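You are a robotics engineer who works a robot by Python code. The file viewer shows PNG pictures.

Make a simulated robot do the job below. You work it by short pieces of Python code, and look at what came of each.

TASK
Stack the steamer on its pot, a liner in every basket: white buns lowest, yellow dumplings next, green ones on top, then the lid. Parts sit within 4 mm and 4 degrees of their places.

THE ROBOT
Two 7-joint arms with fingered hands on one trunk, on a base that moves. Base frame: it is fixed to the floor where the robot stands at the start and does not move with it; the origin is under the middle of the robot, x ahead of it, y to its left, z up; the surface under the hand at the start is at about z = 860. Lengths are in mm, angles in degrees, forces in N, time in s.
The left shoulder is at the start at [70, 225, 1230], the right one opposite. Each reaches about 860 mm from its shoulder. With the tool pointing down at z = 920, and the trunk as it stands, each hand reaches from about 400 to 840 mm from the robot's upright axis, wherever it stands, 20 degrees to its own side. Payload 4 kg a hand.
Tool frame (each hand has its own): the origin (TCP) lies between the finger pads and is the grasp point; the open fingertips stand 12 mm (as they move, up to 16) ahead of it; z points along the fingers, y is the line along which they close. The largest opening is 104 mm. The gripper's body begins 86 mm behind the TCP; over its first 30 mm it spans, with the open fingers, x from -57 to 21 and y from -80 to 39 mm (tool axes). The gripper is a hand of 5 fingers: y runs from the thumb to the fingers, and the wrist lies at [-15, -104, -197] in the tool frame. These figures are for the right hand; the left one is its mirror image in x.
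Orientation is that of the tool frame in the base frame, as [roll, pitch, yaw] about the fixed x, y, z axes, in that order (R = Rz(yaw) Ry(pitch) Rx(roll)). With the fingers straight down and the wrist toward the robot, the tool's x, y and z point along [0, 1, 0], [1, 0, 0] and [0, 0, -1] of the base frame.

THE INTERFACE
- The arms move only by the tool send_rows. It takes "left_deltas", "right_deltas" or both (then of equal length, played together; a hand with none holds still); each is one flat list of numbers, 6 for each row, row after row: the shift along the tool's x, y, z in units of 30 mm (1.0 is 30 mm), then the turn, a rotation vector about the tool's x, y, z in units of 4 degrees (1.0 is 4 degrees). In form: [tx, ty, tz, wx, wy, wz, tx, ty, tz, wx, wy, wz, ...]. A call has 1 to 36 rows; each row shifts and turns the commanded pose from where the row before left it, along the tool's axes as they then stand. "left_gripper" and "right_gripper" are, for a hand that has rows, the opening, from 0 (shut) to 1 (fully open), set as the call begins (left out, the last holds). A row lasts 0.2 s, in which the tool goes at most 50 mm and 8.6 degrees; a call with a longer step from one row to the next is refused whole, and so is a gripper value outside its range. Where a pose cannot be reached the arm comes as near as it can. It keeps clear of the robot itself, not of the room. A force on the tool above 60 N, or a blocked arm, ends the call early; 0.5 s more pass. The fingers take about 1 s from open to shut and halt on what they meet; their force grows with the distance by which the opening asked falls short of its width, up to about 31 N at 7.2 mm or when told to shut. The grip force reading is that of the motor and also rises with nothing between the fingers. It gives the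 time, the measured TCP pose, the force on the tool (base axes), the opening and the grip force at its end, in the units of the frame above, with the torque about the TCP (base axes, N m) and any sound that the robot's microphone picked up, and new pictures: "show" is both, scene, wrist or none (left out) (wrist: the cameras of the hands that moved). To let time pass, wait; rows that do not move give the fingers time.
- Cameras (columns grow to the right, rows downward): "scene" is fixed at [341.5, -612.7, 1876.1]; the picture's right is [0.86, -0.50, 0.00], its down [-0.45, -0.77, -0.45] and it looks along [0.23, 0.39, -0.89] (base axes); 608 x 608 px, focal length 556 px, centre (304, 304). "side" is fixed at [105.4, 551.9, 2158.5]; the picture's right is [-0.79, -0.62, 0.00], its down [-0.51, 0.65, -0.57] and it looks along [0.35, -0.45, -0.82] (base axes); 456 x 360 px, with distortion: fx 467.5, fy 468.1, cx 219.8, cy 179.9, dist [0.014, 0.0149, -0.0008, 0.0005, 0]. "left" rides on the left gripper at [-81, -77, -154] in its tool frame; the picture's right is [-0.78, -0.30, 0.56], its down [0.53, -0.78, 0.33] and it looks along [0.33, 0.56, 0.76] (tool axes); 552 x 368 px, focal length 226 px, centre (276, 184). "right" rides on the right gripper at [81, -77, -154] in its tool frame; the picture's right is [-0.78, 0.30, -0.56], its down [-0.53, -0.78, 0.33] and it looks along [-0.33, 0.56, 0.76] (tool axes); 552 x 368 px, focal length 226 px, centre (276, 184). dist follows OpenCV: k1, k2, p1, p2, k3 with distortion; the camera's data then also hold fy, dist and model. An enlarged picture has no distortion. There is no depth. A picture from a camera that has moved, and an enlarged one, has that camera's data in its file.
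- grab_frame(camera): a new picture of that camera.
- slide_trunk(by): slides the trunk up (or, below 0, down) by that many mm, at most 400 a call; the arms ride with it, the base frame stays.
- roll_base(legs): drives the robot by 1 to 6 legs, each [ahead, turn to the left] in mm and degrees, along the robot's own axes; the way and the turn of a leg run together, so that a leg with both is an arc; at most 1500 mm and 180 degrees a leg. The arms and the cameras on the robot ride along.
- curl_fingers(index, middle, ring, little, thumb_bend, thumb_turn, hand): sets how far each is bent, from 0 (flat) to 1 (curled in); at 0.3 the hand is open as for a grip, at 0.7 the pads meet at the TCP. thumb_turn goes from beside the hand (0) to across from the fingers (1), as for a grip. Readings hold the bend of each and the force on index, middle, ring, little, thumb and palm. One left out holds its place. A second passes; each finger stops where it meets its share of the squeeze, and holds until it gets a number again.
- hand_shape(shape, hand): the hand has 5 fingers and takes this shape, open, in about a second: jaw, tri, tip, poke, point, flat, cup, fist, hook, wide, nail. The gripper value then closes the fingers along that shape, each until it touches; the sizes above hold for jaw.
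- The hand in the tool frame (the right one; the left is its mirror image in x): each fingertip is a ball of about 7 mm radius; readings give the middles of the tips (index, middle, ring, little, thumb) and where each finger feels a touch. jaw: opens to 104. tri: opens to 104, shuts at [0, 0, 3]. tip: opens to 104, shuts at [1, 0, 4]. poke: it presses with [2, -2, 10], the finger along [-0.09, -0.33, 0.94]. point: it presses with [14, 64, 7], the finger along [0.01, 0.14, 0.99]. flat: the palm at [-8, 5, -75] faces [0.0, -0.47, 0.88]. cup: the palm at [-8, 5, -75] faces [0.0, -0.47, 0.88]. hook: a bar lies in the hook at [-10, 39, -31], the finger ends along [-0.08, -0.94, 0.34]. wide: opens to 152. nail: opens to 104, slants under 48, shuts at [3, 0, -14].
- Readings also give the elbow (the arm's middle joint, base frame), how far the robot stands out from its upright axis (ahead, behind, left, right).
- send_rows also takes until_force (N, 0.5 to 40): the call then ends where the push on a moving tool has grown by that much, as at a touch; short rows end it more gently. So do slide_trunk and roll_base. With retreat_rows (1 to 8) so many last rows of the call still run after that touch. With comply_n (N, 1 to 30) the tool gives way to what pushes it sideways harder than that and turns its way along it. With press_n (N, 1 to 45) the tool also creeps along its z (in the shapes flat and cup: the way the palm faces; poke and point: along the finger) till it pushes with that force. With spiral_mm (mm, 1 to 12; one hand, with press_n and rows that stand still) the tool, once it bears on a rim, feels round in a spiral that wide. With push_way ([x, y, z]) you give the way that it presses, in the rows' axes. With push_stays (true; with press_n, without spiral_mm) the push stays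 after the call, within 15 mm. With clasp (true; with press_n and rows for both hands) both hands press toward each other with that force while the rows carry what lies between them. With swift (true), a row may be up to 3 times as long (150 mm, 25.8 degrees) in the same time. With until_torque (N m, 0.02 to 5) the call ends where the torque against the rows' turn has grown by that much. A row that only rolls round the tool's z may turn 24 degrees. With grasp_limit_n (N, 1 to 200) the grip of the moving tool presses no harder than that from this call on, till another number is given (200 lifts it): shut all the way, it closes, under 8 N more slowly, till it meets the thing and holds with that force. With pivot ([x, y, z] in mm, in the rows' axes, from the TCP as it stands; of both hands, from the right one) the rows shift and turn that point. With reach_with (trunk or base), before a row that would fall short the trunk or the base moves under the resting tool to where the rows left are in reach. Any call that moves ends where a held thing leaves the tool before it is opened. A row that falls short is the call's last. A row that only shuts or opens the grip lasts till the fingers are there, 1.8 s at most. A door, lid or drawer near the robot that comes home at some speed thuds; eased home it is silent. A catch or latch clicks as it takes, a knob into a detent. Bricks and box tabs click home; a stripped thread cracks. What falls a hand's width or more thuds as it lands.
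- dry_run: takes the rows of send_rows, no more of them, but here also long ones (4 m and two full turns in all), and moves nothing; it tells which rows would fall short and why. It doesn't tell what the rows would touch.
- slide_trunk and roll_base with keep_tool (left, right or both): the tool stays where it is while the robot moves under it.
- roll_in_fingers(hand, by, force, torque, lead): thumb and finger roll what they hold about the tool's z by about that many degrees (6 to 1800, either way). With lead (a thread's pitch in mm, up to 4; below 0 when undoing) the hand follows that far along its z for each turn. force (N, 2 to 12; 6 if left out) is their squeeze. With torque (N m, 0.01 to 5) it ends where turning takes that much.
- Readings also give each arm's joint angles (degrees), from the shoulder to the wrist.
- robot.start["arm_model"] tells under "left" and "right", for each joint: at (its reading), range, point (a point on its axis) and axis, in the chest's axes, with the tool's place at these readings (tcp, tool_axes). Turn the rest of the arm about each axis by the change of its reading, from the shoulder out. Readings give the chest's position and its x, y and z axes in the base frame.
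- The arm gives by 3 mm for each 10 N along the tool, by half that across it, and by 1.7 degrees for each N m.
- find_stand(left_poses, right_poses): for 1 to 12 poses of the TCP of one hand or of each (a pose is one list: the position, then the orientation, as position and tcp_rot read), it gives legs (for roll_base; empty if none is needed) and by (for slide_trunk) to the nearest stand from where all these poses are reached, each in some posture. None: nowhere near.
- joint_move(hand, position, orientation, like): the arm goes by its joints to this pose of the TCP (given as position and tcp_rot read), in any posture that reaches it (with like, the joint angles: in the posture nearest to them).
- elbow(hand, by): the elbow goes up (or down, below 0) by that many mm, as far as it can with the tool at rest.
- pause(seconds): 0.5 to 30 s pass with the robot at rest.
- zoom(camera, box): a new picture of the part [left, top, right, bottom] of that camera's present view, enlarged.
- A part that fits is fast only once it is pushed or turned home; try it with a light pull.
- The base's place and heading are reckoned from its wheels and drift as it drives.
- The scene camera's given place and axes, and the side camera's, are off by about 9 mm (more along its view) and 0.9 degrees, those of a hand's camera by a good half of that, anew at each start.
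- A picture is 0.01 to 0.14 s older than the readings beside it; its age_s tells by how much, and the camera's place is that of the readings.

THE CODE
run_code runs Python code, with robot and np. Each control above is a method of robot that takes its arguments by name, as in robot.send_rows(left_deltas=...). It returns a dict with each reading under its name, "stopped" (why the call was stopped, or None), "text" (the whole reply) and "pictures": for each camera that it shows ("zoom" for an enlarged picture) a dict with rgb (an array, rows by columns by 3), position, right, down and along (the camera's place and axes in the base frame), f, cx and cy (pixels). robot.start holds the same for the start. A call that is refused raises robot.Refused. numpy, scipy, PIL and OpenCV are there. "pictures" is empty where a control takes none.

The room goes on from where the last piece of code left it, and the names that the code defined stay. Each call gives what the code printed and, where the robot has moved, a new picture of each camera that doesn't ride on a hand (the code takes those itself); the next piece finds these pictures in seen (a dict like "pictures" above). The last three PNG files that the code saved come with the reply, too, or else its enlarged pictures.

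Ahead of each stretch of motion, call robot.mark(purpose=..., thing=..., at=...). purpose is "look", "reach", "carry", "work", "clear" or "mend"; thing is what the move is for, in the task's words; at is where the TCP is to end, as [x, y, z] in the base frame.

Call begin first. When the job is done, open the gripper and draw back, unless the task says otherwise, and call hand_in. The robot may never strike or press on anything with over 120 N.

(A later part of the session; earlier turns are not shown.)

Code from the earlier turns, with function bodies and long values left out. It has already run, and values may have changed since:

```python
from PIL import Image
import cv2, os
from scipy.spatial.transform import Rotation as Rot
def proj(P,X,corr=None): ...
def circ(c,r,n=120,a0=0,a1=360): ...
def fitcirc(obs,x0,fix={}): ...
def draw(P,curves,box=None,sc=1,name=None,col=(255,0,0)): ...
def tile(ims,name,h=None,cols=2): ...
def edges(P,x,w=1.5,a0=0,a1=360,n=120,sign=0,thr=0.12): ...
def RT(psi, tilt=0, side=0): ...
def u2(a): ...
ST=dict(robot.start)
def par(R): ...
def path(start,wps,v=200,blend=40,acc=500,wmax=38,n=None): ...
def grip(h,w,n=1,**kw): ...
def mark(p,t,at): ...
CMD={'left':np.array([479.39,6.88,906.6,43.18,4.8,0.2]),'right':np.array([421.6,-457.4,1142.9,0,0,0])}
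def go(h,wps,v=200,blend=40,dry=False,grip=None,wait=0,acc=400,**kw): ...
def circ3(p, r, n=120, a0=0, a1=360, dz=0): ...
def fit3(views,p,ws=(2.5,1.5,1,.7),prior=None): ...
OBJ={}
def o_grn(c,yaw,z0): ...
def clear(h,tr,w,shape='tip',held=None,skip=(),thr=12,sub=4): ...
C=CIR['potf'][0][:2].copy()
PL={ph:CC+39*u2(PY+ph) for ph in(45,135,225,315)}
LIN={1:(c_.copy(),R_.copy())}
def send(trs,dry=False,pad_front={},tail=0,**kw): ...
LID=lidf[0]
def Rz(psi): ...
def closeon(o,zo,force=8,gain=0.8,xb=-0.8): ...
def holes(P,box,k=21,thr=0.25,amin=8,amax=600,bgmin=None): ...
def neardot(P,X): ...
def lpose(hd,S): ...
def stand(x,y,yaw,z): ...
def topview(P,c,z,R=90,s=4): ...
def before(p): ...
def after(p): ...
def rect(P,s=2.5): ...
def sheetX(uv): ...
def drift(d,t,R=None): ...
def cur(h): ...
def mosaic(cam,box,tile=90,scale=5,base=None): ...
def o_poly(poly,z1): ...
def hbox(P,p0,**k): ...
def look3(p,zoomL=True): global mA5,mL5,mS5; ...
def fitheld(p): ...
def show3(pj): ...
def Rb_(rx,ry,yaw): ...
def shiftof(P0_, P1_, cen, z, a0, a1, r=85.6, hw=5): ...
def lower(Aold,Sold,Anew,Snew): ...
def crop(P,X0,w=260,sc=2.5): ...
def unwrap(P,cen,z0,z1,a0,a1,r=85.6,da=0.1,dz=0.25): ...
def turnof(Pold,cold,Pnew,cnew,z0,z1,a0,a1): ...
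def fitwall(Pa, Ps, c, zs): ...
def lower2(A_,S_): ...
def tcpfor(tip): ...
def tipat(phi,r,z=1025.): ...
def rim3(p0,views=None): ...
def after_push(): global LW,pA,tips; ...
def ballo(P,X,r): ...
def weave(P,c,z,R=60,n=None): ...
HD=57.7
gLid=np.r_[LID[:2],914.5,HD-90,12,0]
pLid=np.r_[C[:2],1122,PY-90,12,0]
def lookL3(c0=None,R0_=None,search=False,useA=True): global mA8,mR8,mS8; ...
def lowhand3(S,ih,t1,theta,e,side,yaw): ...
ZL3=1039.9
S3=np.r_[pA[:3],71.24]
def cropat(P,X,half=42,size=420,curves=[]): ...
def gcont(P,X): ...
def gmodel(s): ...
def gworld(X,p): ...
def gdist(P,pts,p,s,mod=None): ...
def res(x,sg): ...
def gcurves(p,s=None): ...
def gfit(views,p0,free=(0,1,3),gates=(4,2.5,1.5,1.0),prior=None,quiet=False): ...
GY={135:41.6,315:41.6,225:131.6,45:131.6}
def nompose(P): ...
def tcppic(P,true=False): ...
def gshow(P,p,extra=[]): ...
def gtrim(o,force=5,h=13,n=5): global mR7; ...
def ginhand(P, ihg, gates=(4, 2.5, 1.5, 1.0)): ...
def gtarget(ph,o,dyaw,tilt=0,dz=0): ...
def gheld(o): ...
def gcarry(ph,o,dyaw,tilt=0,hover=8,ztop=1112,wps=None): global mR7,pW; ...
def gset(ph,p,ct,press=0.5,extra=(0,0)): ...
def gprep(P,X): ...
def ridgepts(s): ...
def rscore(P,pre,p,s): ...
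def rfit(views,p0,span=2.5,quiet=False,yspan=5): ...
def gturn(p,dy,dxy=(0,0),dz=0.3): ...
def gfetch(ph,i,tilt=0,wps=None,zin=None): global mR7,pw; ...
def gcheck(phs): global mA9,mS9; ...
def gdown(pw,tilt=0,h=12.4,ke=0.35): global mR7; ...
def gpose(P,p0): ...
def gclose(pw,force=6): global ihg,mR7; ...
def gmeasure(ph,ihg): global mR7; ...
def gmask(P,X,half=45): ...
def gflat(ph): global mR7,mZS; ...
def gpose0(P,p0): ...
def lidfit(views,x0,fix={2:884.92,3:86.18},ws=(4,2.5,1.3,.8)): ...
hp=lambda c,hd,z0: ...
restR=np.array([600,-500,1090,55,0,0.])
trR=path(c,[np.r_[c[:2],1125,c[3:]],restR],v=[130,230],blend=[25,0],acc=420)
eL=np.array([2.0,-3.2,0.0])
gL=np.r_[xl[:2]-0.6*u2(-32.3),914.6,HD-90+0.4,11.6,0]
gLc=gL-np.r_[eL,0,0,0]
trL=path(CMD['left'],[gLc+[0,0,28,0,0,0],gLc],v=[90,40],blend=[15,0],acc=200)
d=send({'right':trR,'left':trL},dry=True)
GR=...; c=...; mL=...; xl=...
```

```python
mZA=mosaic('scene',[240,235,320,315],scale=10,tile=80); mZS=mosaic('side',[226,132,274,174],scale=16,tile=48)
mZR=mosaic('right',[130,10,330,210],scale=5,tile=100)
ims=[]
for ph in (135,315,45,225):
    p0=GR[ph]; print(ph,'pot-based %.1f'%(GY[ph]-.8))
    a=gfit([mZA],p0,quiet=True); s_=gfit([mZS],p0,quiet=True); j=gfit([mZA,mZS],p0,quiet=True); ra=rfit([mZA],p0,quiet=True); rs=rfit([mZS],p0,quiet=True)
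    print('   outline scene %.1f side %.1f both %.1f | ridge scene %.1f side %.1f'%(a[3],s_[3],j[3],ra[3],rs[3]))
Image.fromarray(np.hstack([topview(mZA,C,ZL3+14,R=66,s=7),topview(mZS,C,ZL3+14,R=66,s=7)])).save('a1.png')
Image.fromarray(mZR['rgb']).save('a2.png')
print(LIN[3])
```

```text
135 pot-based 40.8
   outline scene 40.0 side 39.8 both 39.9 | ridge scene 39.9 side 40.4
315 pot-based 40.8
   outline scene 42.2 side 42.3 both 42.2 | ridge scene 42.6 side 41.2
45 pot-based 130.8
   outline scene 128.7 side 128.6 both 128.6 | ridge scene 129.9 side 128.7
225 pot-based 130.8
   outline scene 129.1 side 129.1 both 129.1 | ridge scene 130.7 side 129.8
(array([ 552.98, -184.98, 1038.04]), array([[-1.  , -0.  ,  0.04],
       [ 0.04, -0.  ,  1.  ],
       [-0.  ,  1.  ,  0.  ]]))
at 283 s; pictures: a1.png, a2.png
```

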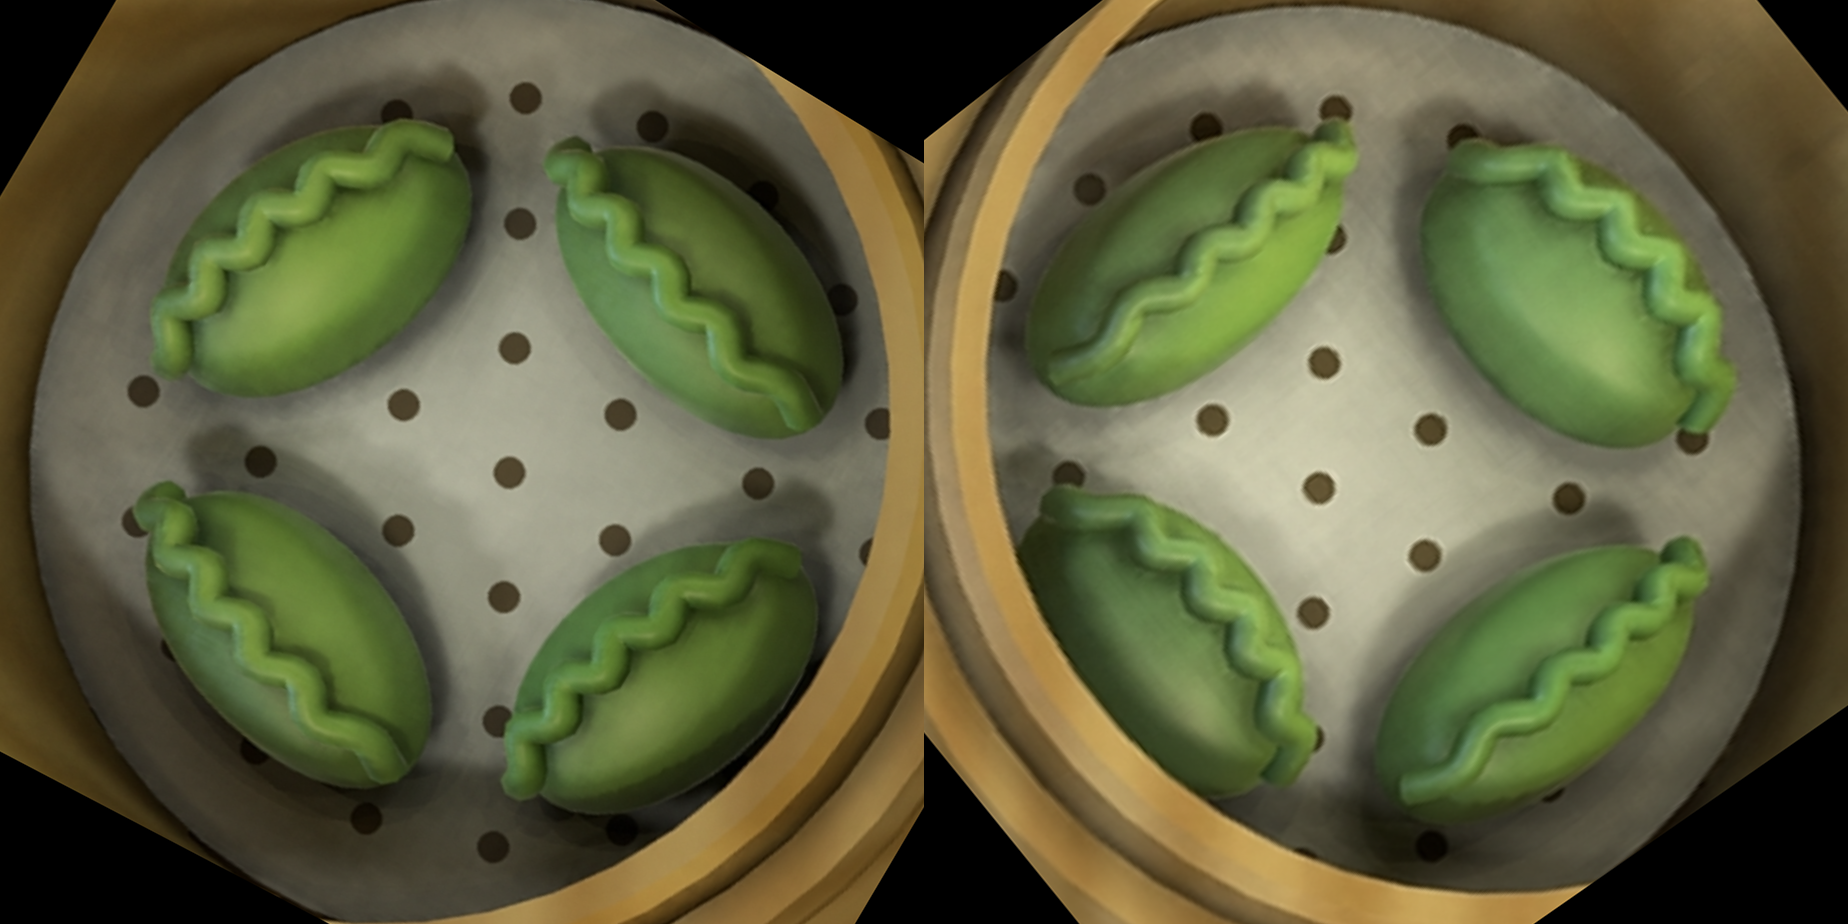

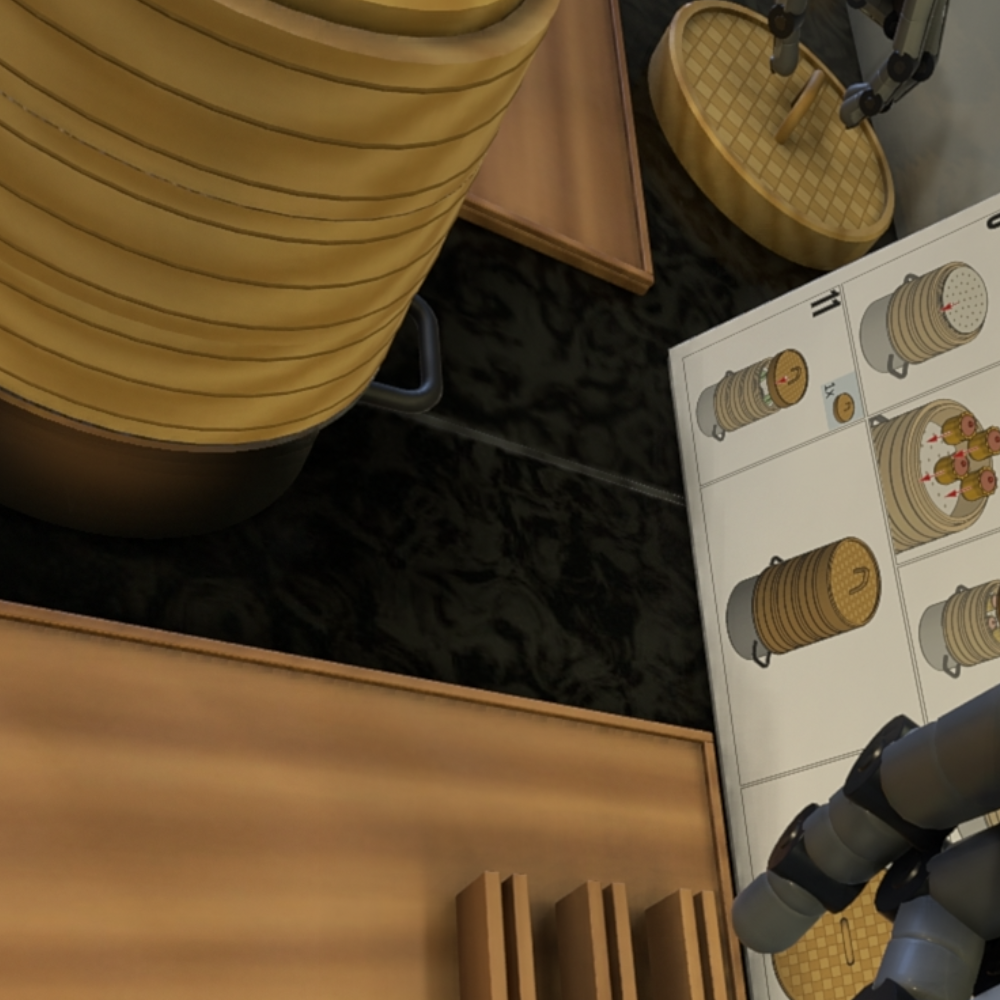

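```python
def hview(P,c,hd,z0=875,z1=925,R=35,s=10):
    a=(np.arange(-R*s,R*s)+.5)/s; z=z1-(np.arange(int((z1-z0)*s))+.5)/s; A_,Z_=np.meshgrid(a,z)
    X=np.stack([c[0]+A_*u2(hd)[0],c[1]+A_*u2(hd)[1],Z_],-1).reshape(-1,3); q=proj(P,X).reshape(*A_.shape,2).astype(np.float32)-.5
    im=cv2.remap(P['rgb'],q[...,0],q[...,1],cv2.INTER_CUBIC).copy(); im=np.clip(im*1.4,0,255).astype(np.uint8)
    for zz in range(z0,z1,5): cv2.line(im,(0,int((z1-zz)*s)),(2*R*s,int((z1-zz)*s)),(255,0,0) if zz==910 else (0,160,255),1); cv2.putText(im,str(zz),(2,int((z1-zz)*s)-2),0,.4,(255,255,255))
    cv2.line(im,(R*s,0),(R*s,im.shape[0]),(255,255,255),1)
    return im
mLh=mosaic('left',[230,170,340,280],scale=6,tile=110); mLh=mosaic('left',[240,190,340,290],scale=6,tile=100) if False else mosaic('left',[235,175,345,285],scale=6,tile=110)
mLh=mosaic('left',[225,170,345,290],scale=6,tile=120)
mAh=mosaic('scene',[335,110,405,180],scale=8,tile=70)
Image.fromarray(np.hstack([hview(mL,xl,HD),hview(mAh,LID,HD)])).save('a1.png')
```

```text
at 283 s; pictures: a1.png
```

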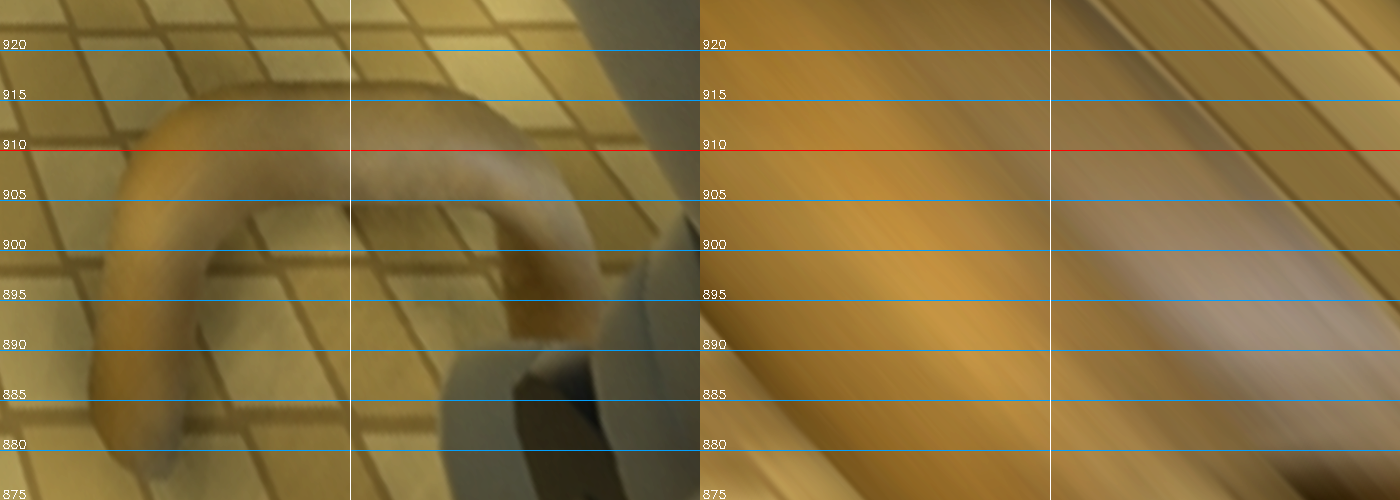

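```python
t=CMD['left'].copy(); t[:3]+=RT(*t[3:])@np.array([0,-1.3,1.9]); mark('reach','lid',t+np.r_[eL,0,0,0])
r=send({'left':np.vstack([CMD['left'],t])},tail=5,left_gripper=0,grasp_limit_n=10); print(r.get('left_touch'))
def lidlook(x0):
    global mL
    mL=mosaic('left',[200,100,460,368],scale=4,tile=130); p=fit3([(mL,86.18,0,0,360)],np.r_[x0[:3],0,0] if len(x0)<5 else x0,ws=(3,2,1.2,.8)); c=tcppic(mL)
    print('weave',weave(mL,p,p[2]-3),'tcp',c); return p,c
pl,c=lidlook(xl)
Image.fromarray(draw(mL,[circ3(pl,86.18)])).save('a1.png')
```

```text
t 285.5 stopped None
  left [940.31  89.1  912.4  -32.34  12.3   -0.2 ] F [-0.1, 0.1, 0.4] T [0.0, -0.01, 0.0] w 5.1 gf 10.0 ff [4.2, 4.3, 0.0, 0.0, 8.6, 0.1]
     q [88.4, 27.0, -117.1, 42.7, 129.7, -22.6, -24.2] elb [549.6, 277.5, 1182.8] tips [[-9.2, 7.9, 3.9], [9.3, 7.6, 3.7], [24.6, -7.3, -62.8], [36.3, -6.8, -67.7], [0.5, -11.5, 2.6]]
  > left joints allow a turn about the tool's z of: [20.0, 0.0]
   err left [ 3.47 -6.2  -0.08 -0.44  0.7  -0.2 ] 6 rows
[[-8.8, 3.6, 3.5], [7.8, 3.3, 3.1], None, None, [0.2, -4.7, 3.3]]
fit3 [939.88  91.49 886.41  -0.05  -0.16] [96] rms 0.14
weave 57.800000000000004 tcp [939.66  90.7  913.78 -32.25  12.12  -0.24]
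at 286 s; pictures: scene, side, a1.png
```

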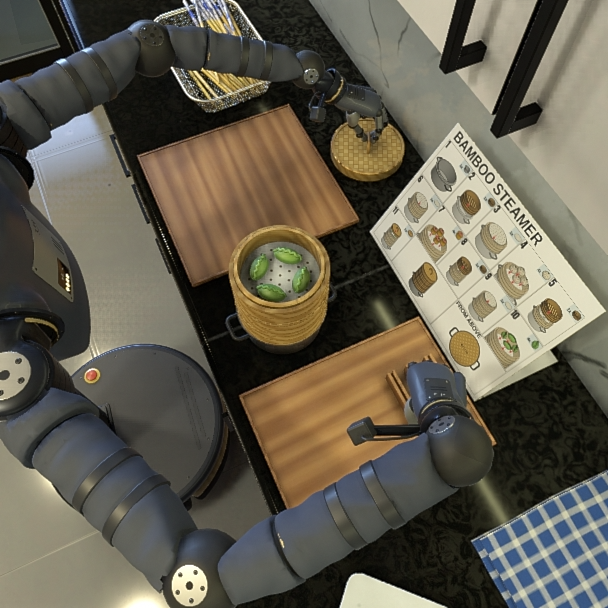

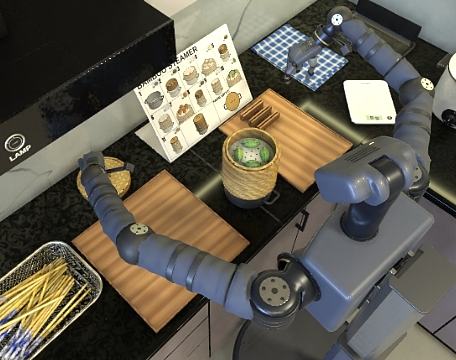

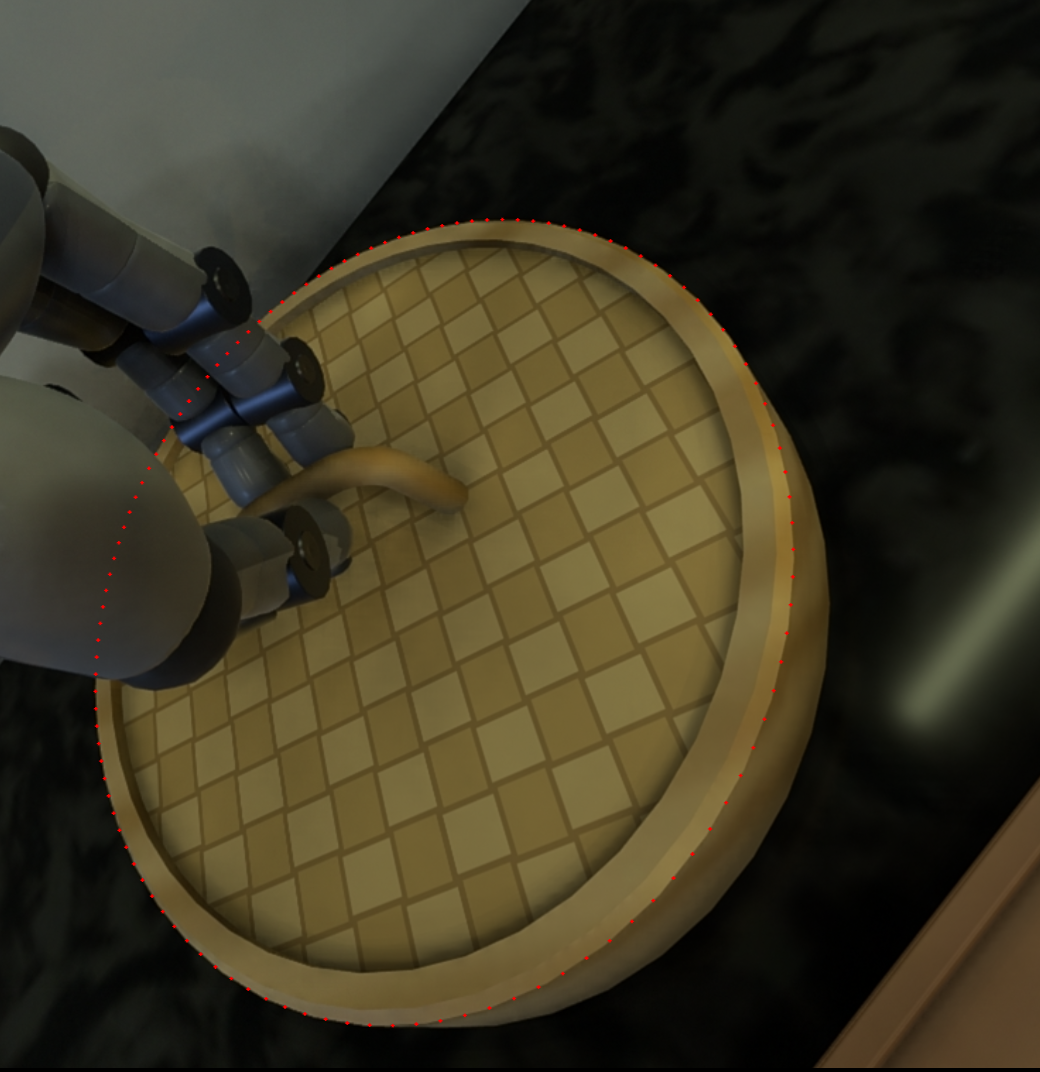

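```python
Rh=RT(*c[3:]); oL=Rh.T@(pl[:3]-c[:3]); RL=Rh.T@Rz(57.75); print(oL)
th=np.radians(np.arange(0,360,12)); heldL=np.array([np.r_[oL+Rh.T@np.array([80*np.cos(a),80*np.sin(a),dz]),6.5] for a in th for dz in (-6,-18)])
TL=np.array([552.0,-185.9]); Rp=RT(-93.5,12.15,-0.24); pL=np.r_[np.r_[TL,1092.8]-Rp@oL,-93.1,11.75,0]; print(pL)
c0=CMD['left']; eP=np.array([1.0,-1.0,-0.5,0,0,0])
trL=path(c0,[c0+[-6,0,45,0,0,0],np.r_[790,40,1130,-55,11.7,0],np.r_[pL[:2]+[12,12],1175,pL[3:]]-eP,pL+[0,0,36,0,0,0]-eP,pL+[0,0,21,0,0,0]-eP],v=[110,200,200,90,35],blend=[30,90,30,6,0],acc=260)
for k in ('g45','g135','g225','g315'): OBJ.setdefault(k,None)
print([k for k,v in OBJ.items() if v is None])
clear('left',trL[1:]+[2,-3,0,0,0,0],8,shape='tri',held=heldL,skip=['lid'],thr=30)
d=send({'left':np.vstack([trL,pL-eP])},dry=True); print(np.round(trL[:,:4]))
```

```text
[ 0.89 -5.98 26.71]
[ 551.21 -186.08 1120.17  -93.1    11.75    0.  ]
[]
clear left : table~held 3.6@0.0/20; S3~held 12.5@20.0/20
22 rows: every row is in reach
[[ 937.   95.  912.  -32.]
 [ 936.   95.  917.  -32.]
 [ 934.   95.  932.  -32.]
 [ 928.   94.  955.  -33.]
 [ 910.   87.  983.  -35.]
 [ 887.   78. 1012.  -39.]
 [ 863.   69. 1041.  -43.]
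 [ 839.   59. 1070.  -47.]
 [ 814.   47. 1096.  -51.]
 [ 787.   30. 1117.  -56.]
 [ 758.    8. 1132.  -60.]
 [ 730.  -16. 1142.  -65.]
 [ 702.  -42. 1148.  -70.]
 [ 674.  -68. 1153.  -74.]
 [ 646.  -94. 1159.  -79.]
 [ 619. -120. 1164.  -84.]
 [ 591. -146. 1170.  -88.]
 [ 569. -167. 1172.  -92.]
 [ 555. -180. 1165.  -93.]
 [ 550. -185. 1153.  -93.]
 [ 550. -185. 1146.  -93.]
 [ 550. -185. 1142.  -93.]]
at 286 s; pictures: scene, side
```

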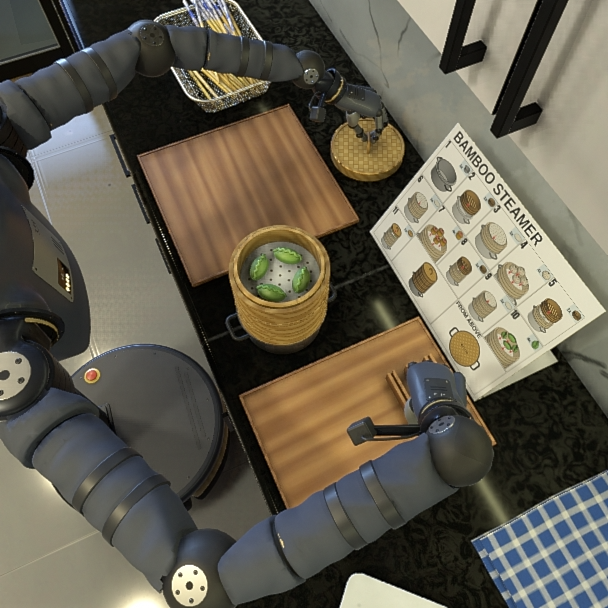

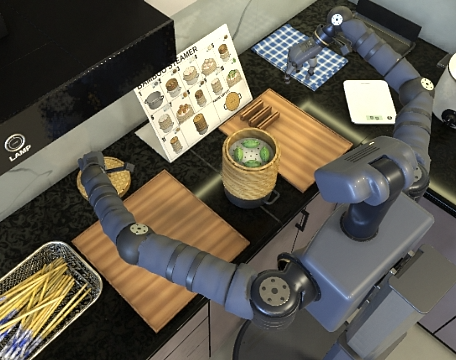

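```python
OBJ.pop('lid',None); mark('carry','lid',pL)
r=send({'left':trL},tail=1); print(r.get('left_touch'))
mL=mosaic('left',[200,100,460,368],scale=4,tile=130); c=tcppic(mL); Rh=RT(*c[3:]); X=c[:3]+Rh@oL; Rw=Rh@RL; rv=np.degrees(Rot.from_matrix(Rw@Rz(np.degrees(np.arctan2(Rw[1,0],Rw[0,0]))).T).as_rotvec())
p0=np.r_[X,rv[:2]]; print('as gripped',p0,'tcp',c)
pl1=fit3([(mL,86.18,0,0,360)],p0,ws=(4,3,2,1.2,.8)); print('weave',weave(mL,pl1,pl1[2]-3))
mA6=mosaic('scene',[215,200,345,330],scale=7); mS6=mosaic('side',[210,110,295,195],scale=10,tile=55); mR6=mosaic('right',[60,0,300,130],scale=4,tile=130)
tile([draw(mL,[circ3(pl1,86.18)],sc=.75),draw(mA6,[circ3(pl1,86.18)],sc=.85),draw(mS6,[circ3(pl1,86.18)],sc=.9),draw(mR6,[circ3(pl1,86.18)],sc=.8)],'a1.png',cols=2)
```

```text
t 290.1 stopped None
  left [ 550.8  -185.42 1140.9   -93.91   12.1     0.61] F [-0.3, 0.3, -0.9] T [0.0, 0.02, 0.01] w 4.0 gf 10.0 ff [3.7, 4.3, 0.0, 0.0, 8.0, 0.0]
     q [120.2, 23.0, -106.5, 101.2, 131.5, -34.0, -20.2] elb [511.0, 261.8, 1348.7] tips [[-9.2, 7.9, 3.9], [9.1, 7.9, 3.0], [25.0, -4.6, -65.5], [37.5, -5.9, -71.2], [0.6, -9.6, 2.7]]
  > left joints allow a turn about the tool's z of: [150.0, -70.0]
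   err left [ 0.6  -0.35 -0.77 -0.81  0.35  0.61] 22 rows
[[-10.4, 3.5, 4.4], [8.5, 2.8, 3.4], None, None, [-0.1, -5.2, 3.3]]
as gripped [ 549.83 -184.87 1113.66    0.1    -0.65] tcp [ 548.73 -185.11 1141.02  -93.9    11.98    0.42]
fit3 [ 550.63 -185.1  1112.97    0.47   -2.28] [96] rms 0.17
weave 87.2
at 290 s; pictures: scene, side, a1.png
```

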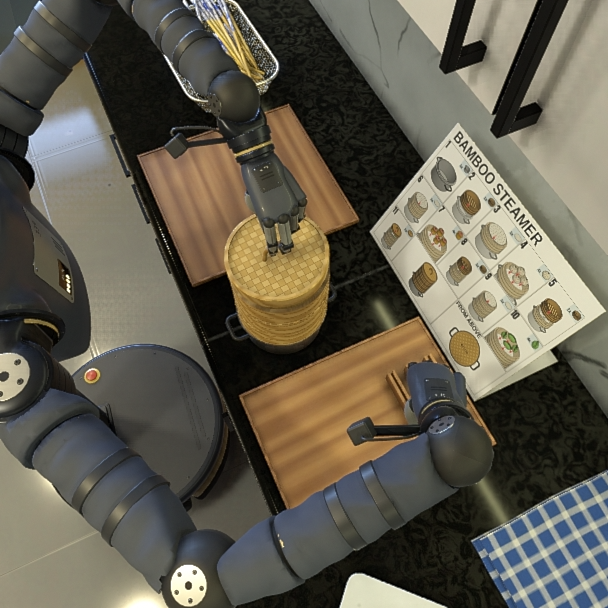

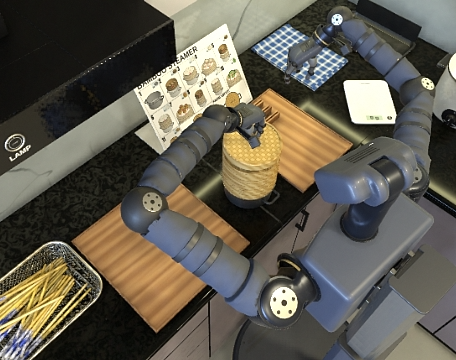

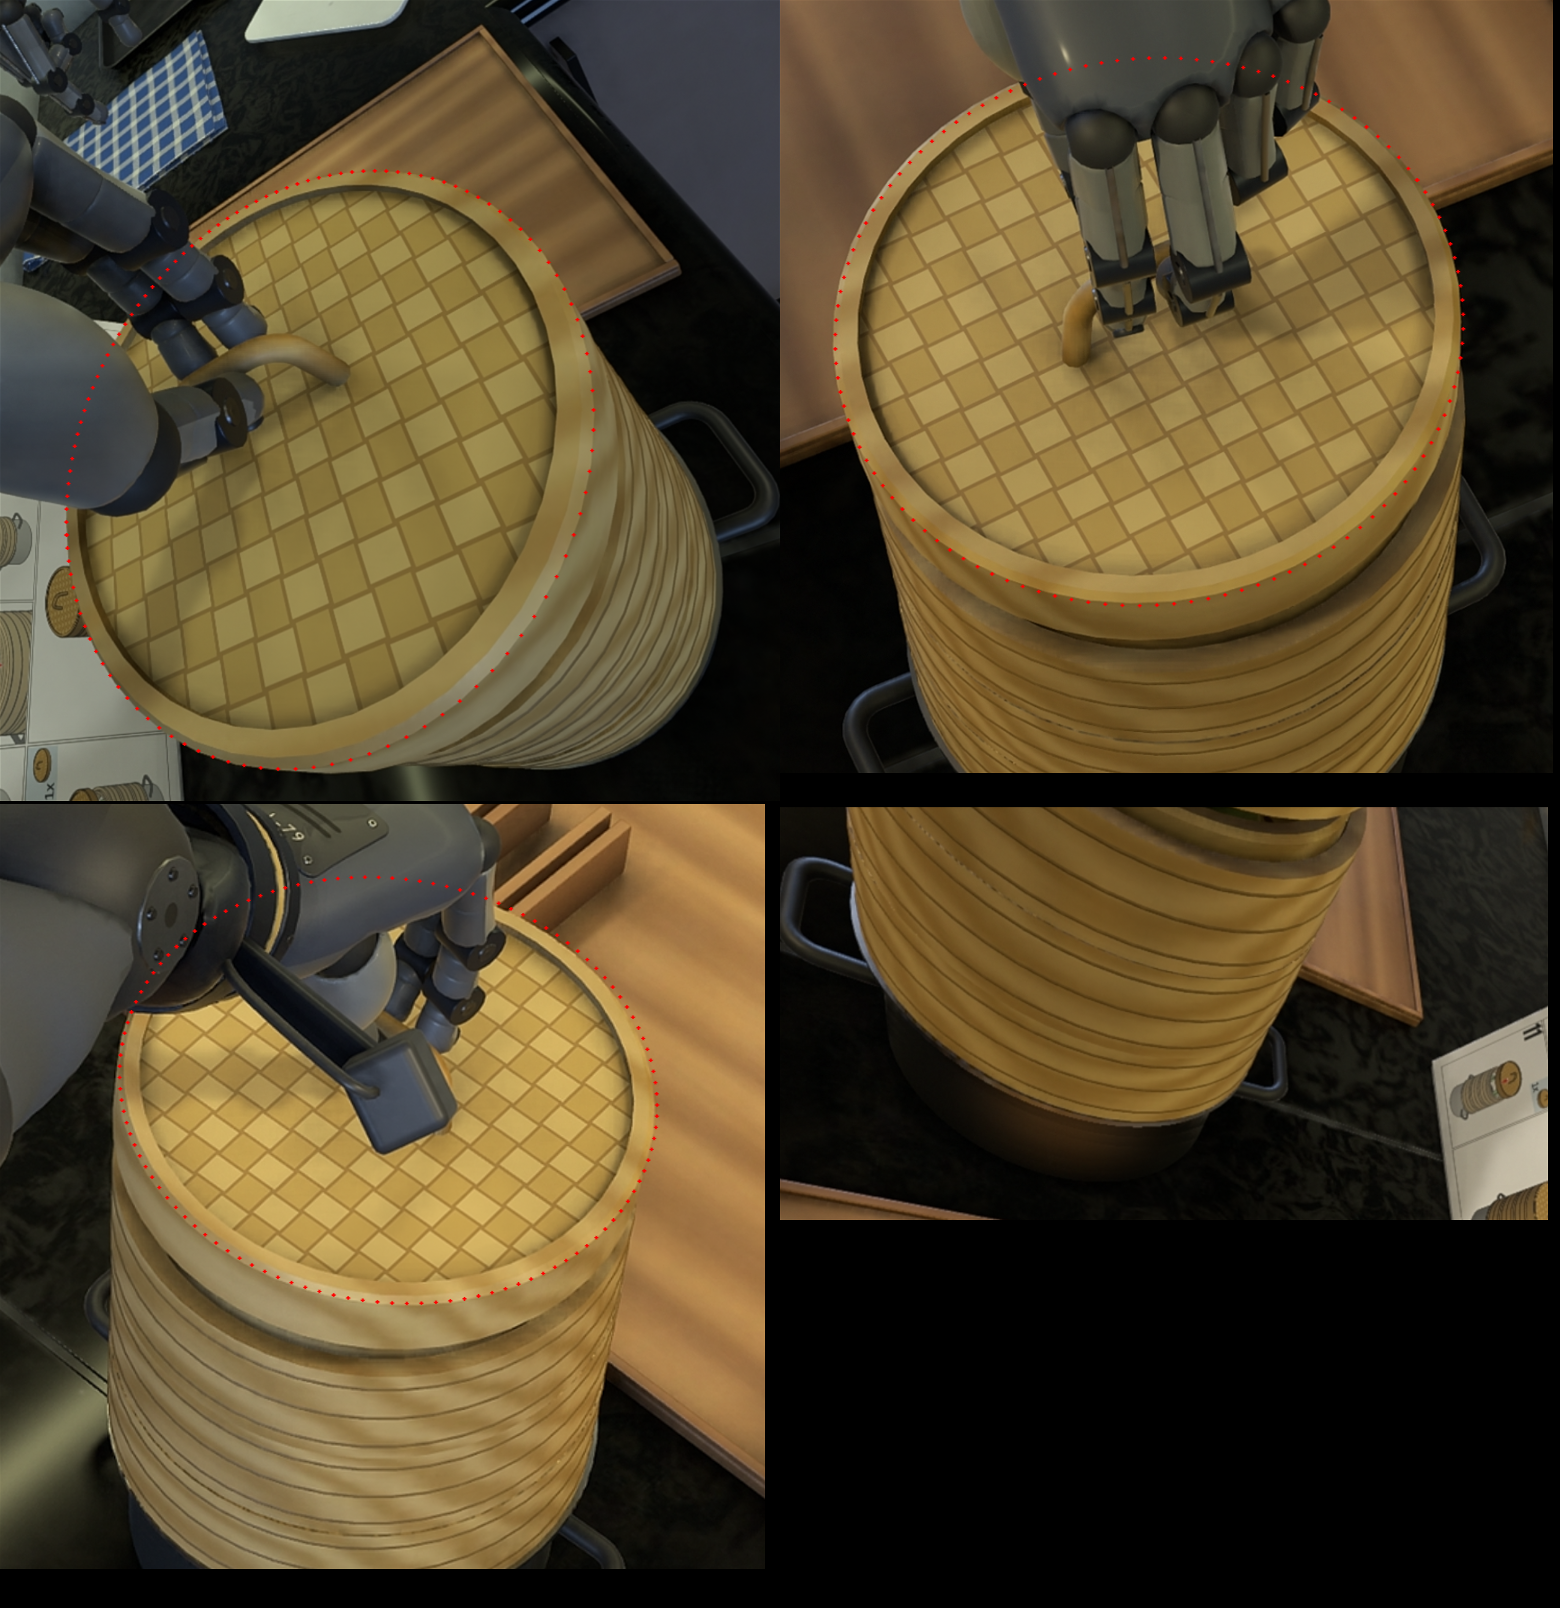

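```python
pf1=fit3([(mA6,86.18,0,0,360),(mS6,86.18,0,0,360)],pl1,ws=(2,1.2,.8,.6))
pf2=fit3([(mA6,86.18,0,0,360),(mS6,86.18,0,0,360)],pl1,ws=(2,1.2,.8,.6),prior=(pl1,np.array([9,9,9,.1,.1])))
def weave2(P,p,R=66,dz=-3,rin=30):
    Rt=Rot.from_rotvec(np.radians([p[3],p[4],0])).as_matrix(); s=4; g=(np.arange(-R*s,R*s)+.5)/s; X,Y=np.meshgrid(g,g)
    W=p[:3]+np.stack([X,Y,np.full(X.shape,dz)],-1).reshape(-1,3)@Rt.T; q=proj(P,W).reshape(*X.shape,2).astype(np.float32)-.5
    rgb=cv2.remap(P['rgb'],q[...,0],q[...,1],cv2.INTER_CUBIC).astype(np.float32); im=rgb.sum(2); ok=cv2.erode(((rgb[...,0]-rgb[...,2])>0.25*rgb[...,0]).astype(np.uint8),np.ones((15,15)))>0
    m=(np.hypot(X,Y)<R)&(np.hypot(X,Y)>rin)&ok; im=im-cv2.GaussianBlur(im,(0,0),4); X,Y,im=X[m],Y[m],np.clip(im[m],-60,60); out=[]
    for base in (0,90):
        sc=[]
        As=np.arange(-14,8,.1)
        for a in As:
            s_=X*np.cos(np.radians(a+base))+Y*np.sin(np.radians(a+base)); sc.append(np.sum(np.bincount(((s_+R)*3).astype(int),im)**2))
        out.append(As[np.argmax(np.convolve(sc,np.ones(5),'same'))])
    return np.round(out,1)
for P,p in ((mL,pl1),(mA6,pf2),(mS6,pf2)): print(P['cam'],weave2(P,p))
n=Rot.from_rotvec(np.radians([pf2[3],pf2[4],0])).as_matrix()[:,2]; print('bottom centre',pf2[:3]-24*n,'apex',pf2[:3]+26*n, 'S3',S3)
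pA3=np.r_[S3[:3],0,0]
b3=fit3([(mA6,86,-8,-190,-50),(mS6,86,-8,90,210)],pA3,ws=(1.2,.8),prior=(pA3,np.array([9,9,.02,.01,.01])))
```

```text
fit3 [ 550.66 -183.87 1112.85    0.88   -2.17] [95, 90] rms 0.15
fit3 [ 550.66 -183.88 1112.9     0.82   -2.27] [96, 88] rms 0.30
left [-2.5 -2.4]
scene [-2.3 -2.2]
side [-2.3 -2.3]
bottom centre [ 551.62 -183.53 1088.93] apex [ 549.64 -184.25 1138.88] S3 [ 552.82 -185.87 1076.9    71.24]
fit3 [ 552.55 -186.17 1076.9    -0.      0.  ] [104, 109] rms 0.25
at 290 s; pictures: none, as the robot has not moved
```

```python
def lidcorr(p,yaw,dz,target=TL,ytar=-3.4,k=1.0):
    c=CMD['left']; Rt=Rot.from_rotvec(np.radians([k*p[3],k*p[4],0])).as_matrix(); Q=Rz(ytar-yaw)@Rt.T
    n=Rot.from_rotvec(np.radians([p[3],p[4],0])).as_matrix()[:,2]; tcp=p[:3]+27.4*n+[-0.8,-0.2,0]; bot=tcp+Q@(p[:3]-24*n-tcp)
    t=np.r_[c[:3]+np.r_[target-bot[:2],dz],par(Q@RT(*c[3:]))]; print('cmd change',t-c); return t
t=lidcorr(pf1,-2.3,-9.0,k=0.9); mark('carry','lid',pL)
r=go('left',[t],v=18,acc=80,tail=1,until_force=3); print(r.get('left_touch'))
def lidmeas(p0):
    global mA6,mS6,mL
    mA6=mosaic('scene',[215,200,345,330],scale=7); mS6=mosaic('side',[210,110,295,195],scale=10,tile=55)
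    p=fit3([(mA6,86.18,0,0,360),(mS6,86.18,0,0,360)],p0,ws=(2.5,2,1.2,.8,.6)); y=np.mean([weave2(P,p) for P in (mA6,mS6)])
    n=Rot.from_rotvec(np.radians([p[3],p[4],0])).as_matrix()[:,2]; print('yaw %.1f'%y,'bottom centre',p[:3]-24*n,'minus C',(p[:3]-24*n)[:2]-C[:2],'minus S3',(p[:3]-24*n)[:2]-S3[:2])
    tile([draw(mA6,[circ3(p,86.18)],sc=.85),draw(mS6,[circ3(p,86.18)],sc=.9)],'a1.png',cols=2); return p,y
pf3,y3=lidmeas(np.r_[TL,1103.9,0,0])
```

```text
cmd change [ 2.18 -1.67 -9.   -0.69  0.89 -1.96]
t 291.5 stopped None
  left [ 551.2  -186.82 1132.2   -94.16   12.9    -1.44] F [-0.3, 0.0, -0.4] T [0.0, 0.0, -0.01] w 4.1 gf 10.1 ff [4.5, 4.2, 0.0, 0.0, 8.9, 0.0]
     q [117.2, 23.3, -105.3, 100.3, 132.2, -34.5, -22.1] elb [522.2, 260.4, 1334.8] tips [[-9.4, 7.2, 4.4], [9.1, 7.9, 3.0], [25.0, -4.6, -65.5], [37.5, -5.9, -71.2], [-0.7, -10.3, 3.6]]
  > left joints allow a turn about the tool's z of: [150.0, -70.0]
   err left [-1.18 -0.07 -0.47 -0.38  0.25  0.52] 6 rows
[[-8.9, 1.5, 4.7], [8.7, 3.0, 2.7], None, None, [-0.9, -4.5, 2.4]]
fit3 [ 550.24 -185.65 1103.99   -0.25    0.99] [96, 92] rms 0.15
yaw -5.3 bottom centre [ 549.83 -185.76 1080.  ] minus C [-1.42  0.13] minus S3 [-2.99  0.12]
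at 292 s; pictures: scene, side, a1.png
```

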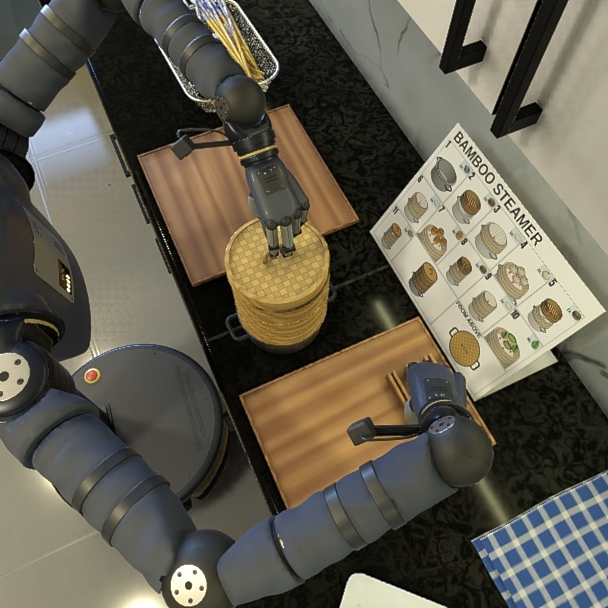

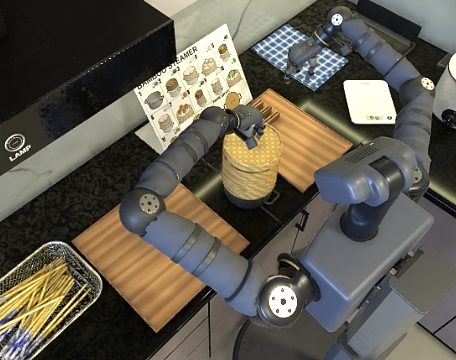

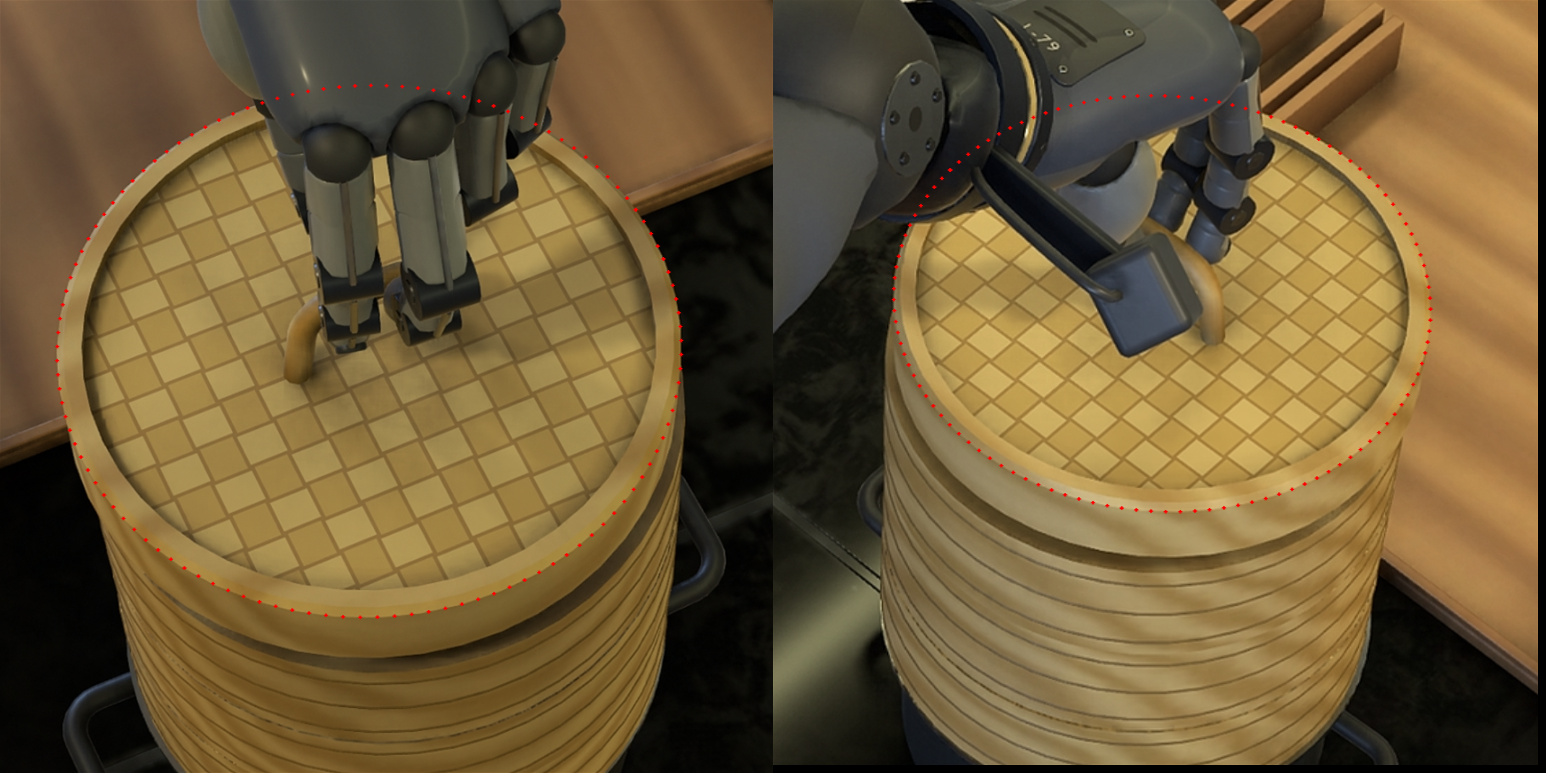

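```python
t=lidcorr(pf3,y3,-0.5,target=np.array([552.5,-185.9]),ytar=-4.0,k=0.5)
r=go('left',[t,t+[0,0,-5.5,0,0,0]],v=[12,12],blend=[0.8,0],acc=80,tail=1,until_force=2.5); print(r.get('left_touch'))
pf4,y4=lidmeas(np.r_[TL,1098,0,0])
```

```text
cmd change [ 2.23 -0.27 -0.5   1.19 -0.16  0.49]
t 293.1 stopped None
  left [ 554.5  -188.53 1126.7   -93.45   13.2    -1.03] F [-0.7, 0.3, -1.5] T [0.0, 0.02, 0.02] w 4.1 gf 10.0 ff [4.5, 4.2, 0.0, 0.0, 8.9, 0.0]
     q [118.2, 23.0, -107.3, 100.7, 132.9, -32.4, -22.4] elb [517.4, 258.7, 1338.5] tips [[-9.4, 7.2, 4.4], [9.1, 7.9, 3.0], [25.0, -4.6, -65.5], [37.5, -5.9, -71.2], [-0.7, -10.3, 3.6]]
  > left joints allow a turn about the tool's z of: [150.0, -70.0]
   err left [-0.12 -1.51  0.03 -0.86  0.71  0.43] 7 rows
[[-8.2, 1.5, 3.7], [8.5, 3.0, 2.6], None, None, [-0.7, -5.1, 3.5]]
fit3 [ 553.36 -186.56 1099.63   -0.38    0.5 ] [98, 95] rms 0.16
yaw -4.5 bottom centre [ 553.15 -186.72 1075.63] minus C [ 1.9  -0.83] minus S3 [ 0.34 -0.85]
at 293 s; pictures: scene, side, a1.png
```

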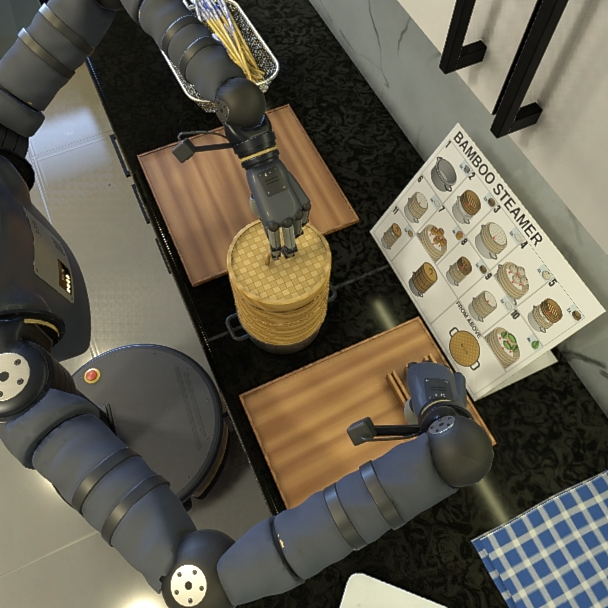

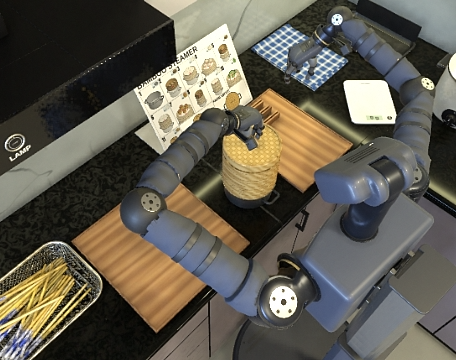

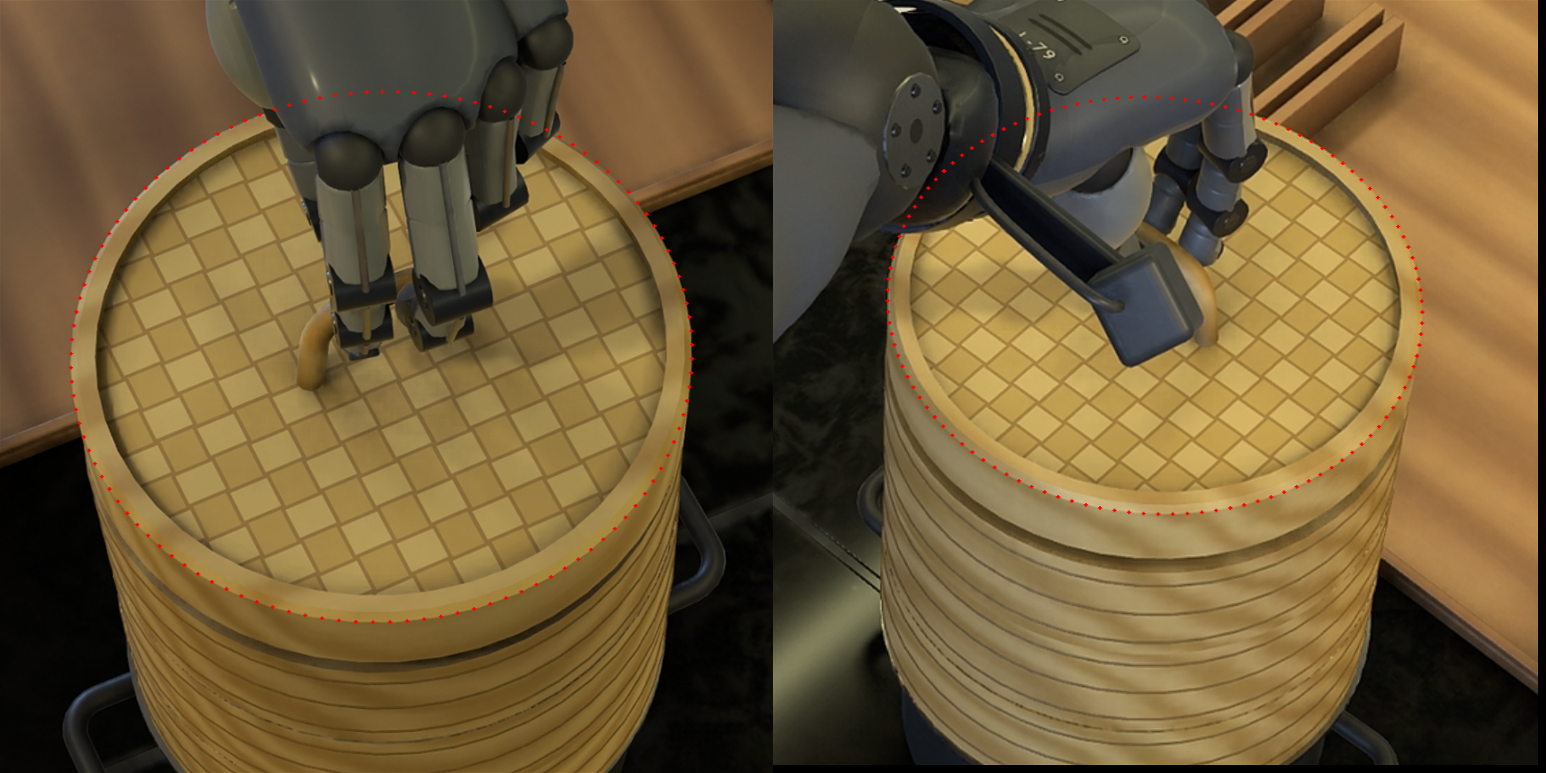

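```python
t=CMD['left']+[-0.8,0.6,-7.3,0.6,0,0]
r=go('left',[t],v=10,acc=80,tail=1,until_force=2.2); print(r.get('left_touch'))
pf5,y5=lidmeas(np.r_[TL,1093,0,0])
```

```text
t 295.1 stopped None
  left [ 553.4  -186.93 1120.9   -92.45   13.1    -1.03] F [0.3, 0.4, -0.1] T [0.01, 0.01, -0.05] w 5.3 gf 9.4 ff [3.9, 4.7, 0.0, 0.0, 8.6, 0.0]
     q [118.5, 23.1, -108.6, 101.8, 131.7, -30.6, -20.7] elb [516.4, 263.2, 1337.3] tips [[-8.0, 7.7, 3.7], [8.8, 8.4, 4.2], [25.0, -4.6, -65.5], [37.5, -5.9, -71.2], [0.2, -10.3, 1.1]]
  > left joints allow a turn about the tool's z of: [150.0, -60.0]
   err left [-0.42 -0.51  1.53 -0.46  0.61  0.43] 6 rows
[[-7.9, 3.2, 3.4], [9.1, 2.7, 3.5], None, None, [0.2, -4.9, 1.7]]
fit3 [ 553.04 -185.28 1092.81    0.06    0.08] [93, 86] rms 0.15
yaw -3.2 bottom centre [ 553.01 -185.25 1068.81] minus C [1.76 0.64] minus S3 [0.19 0.62]
at 295 s; pictures: scene, side, a1.png
```

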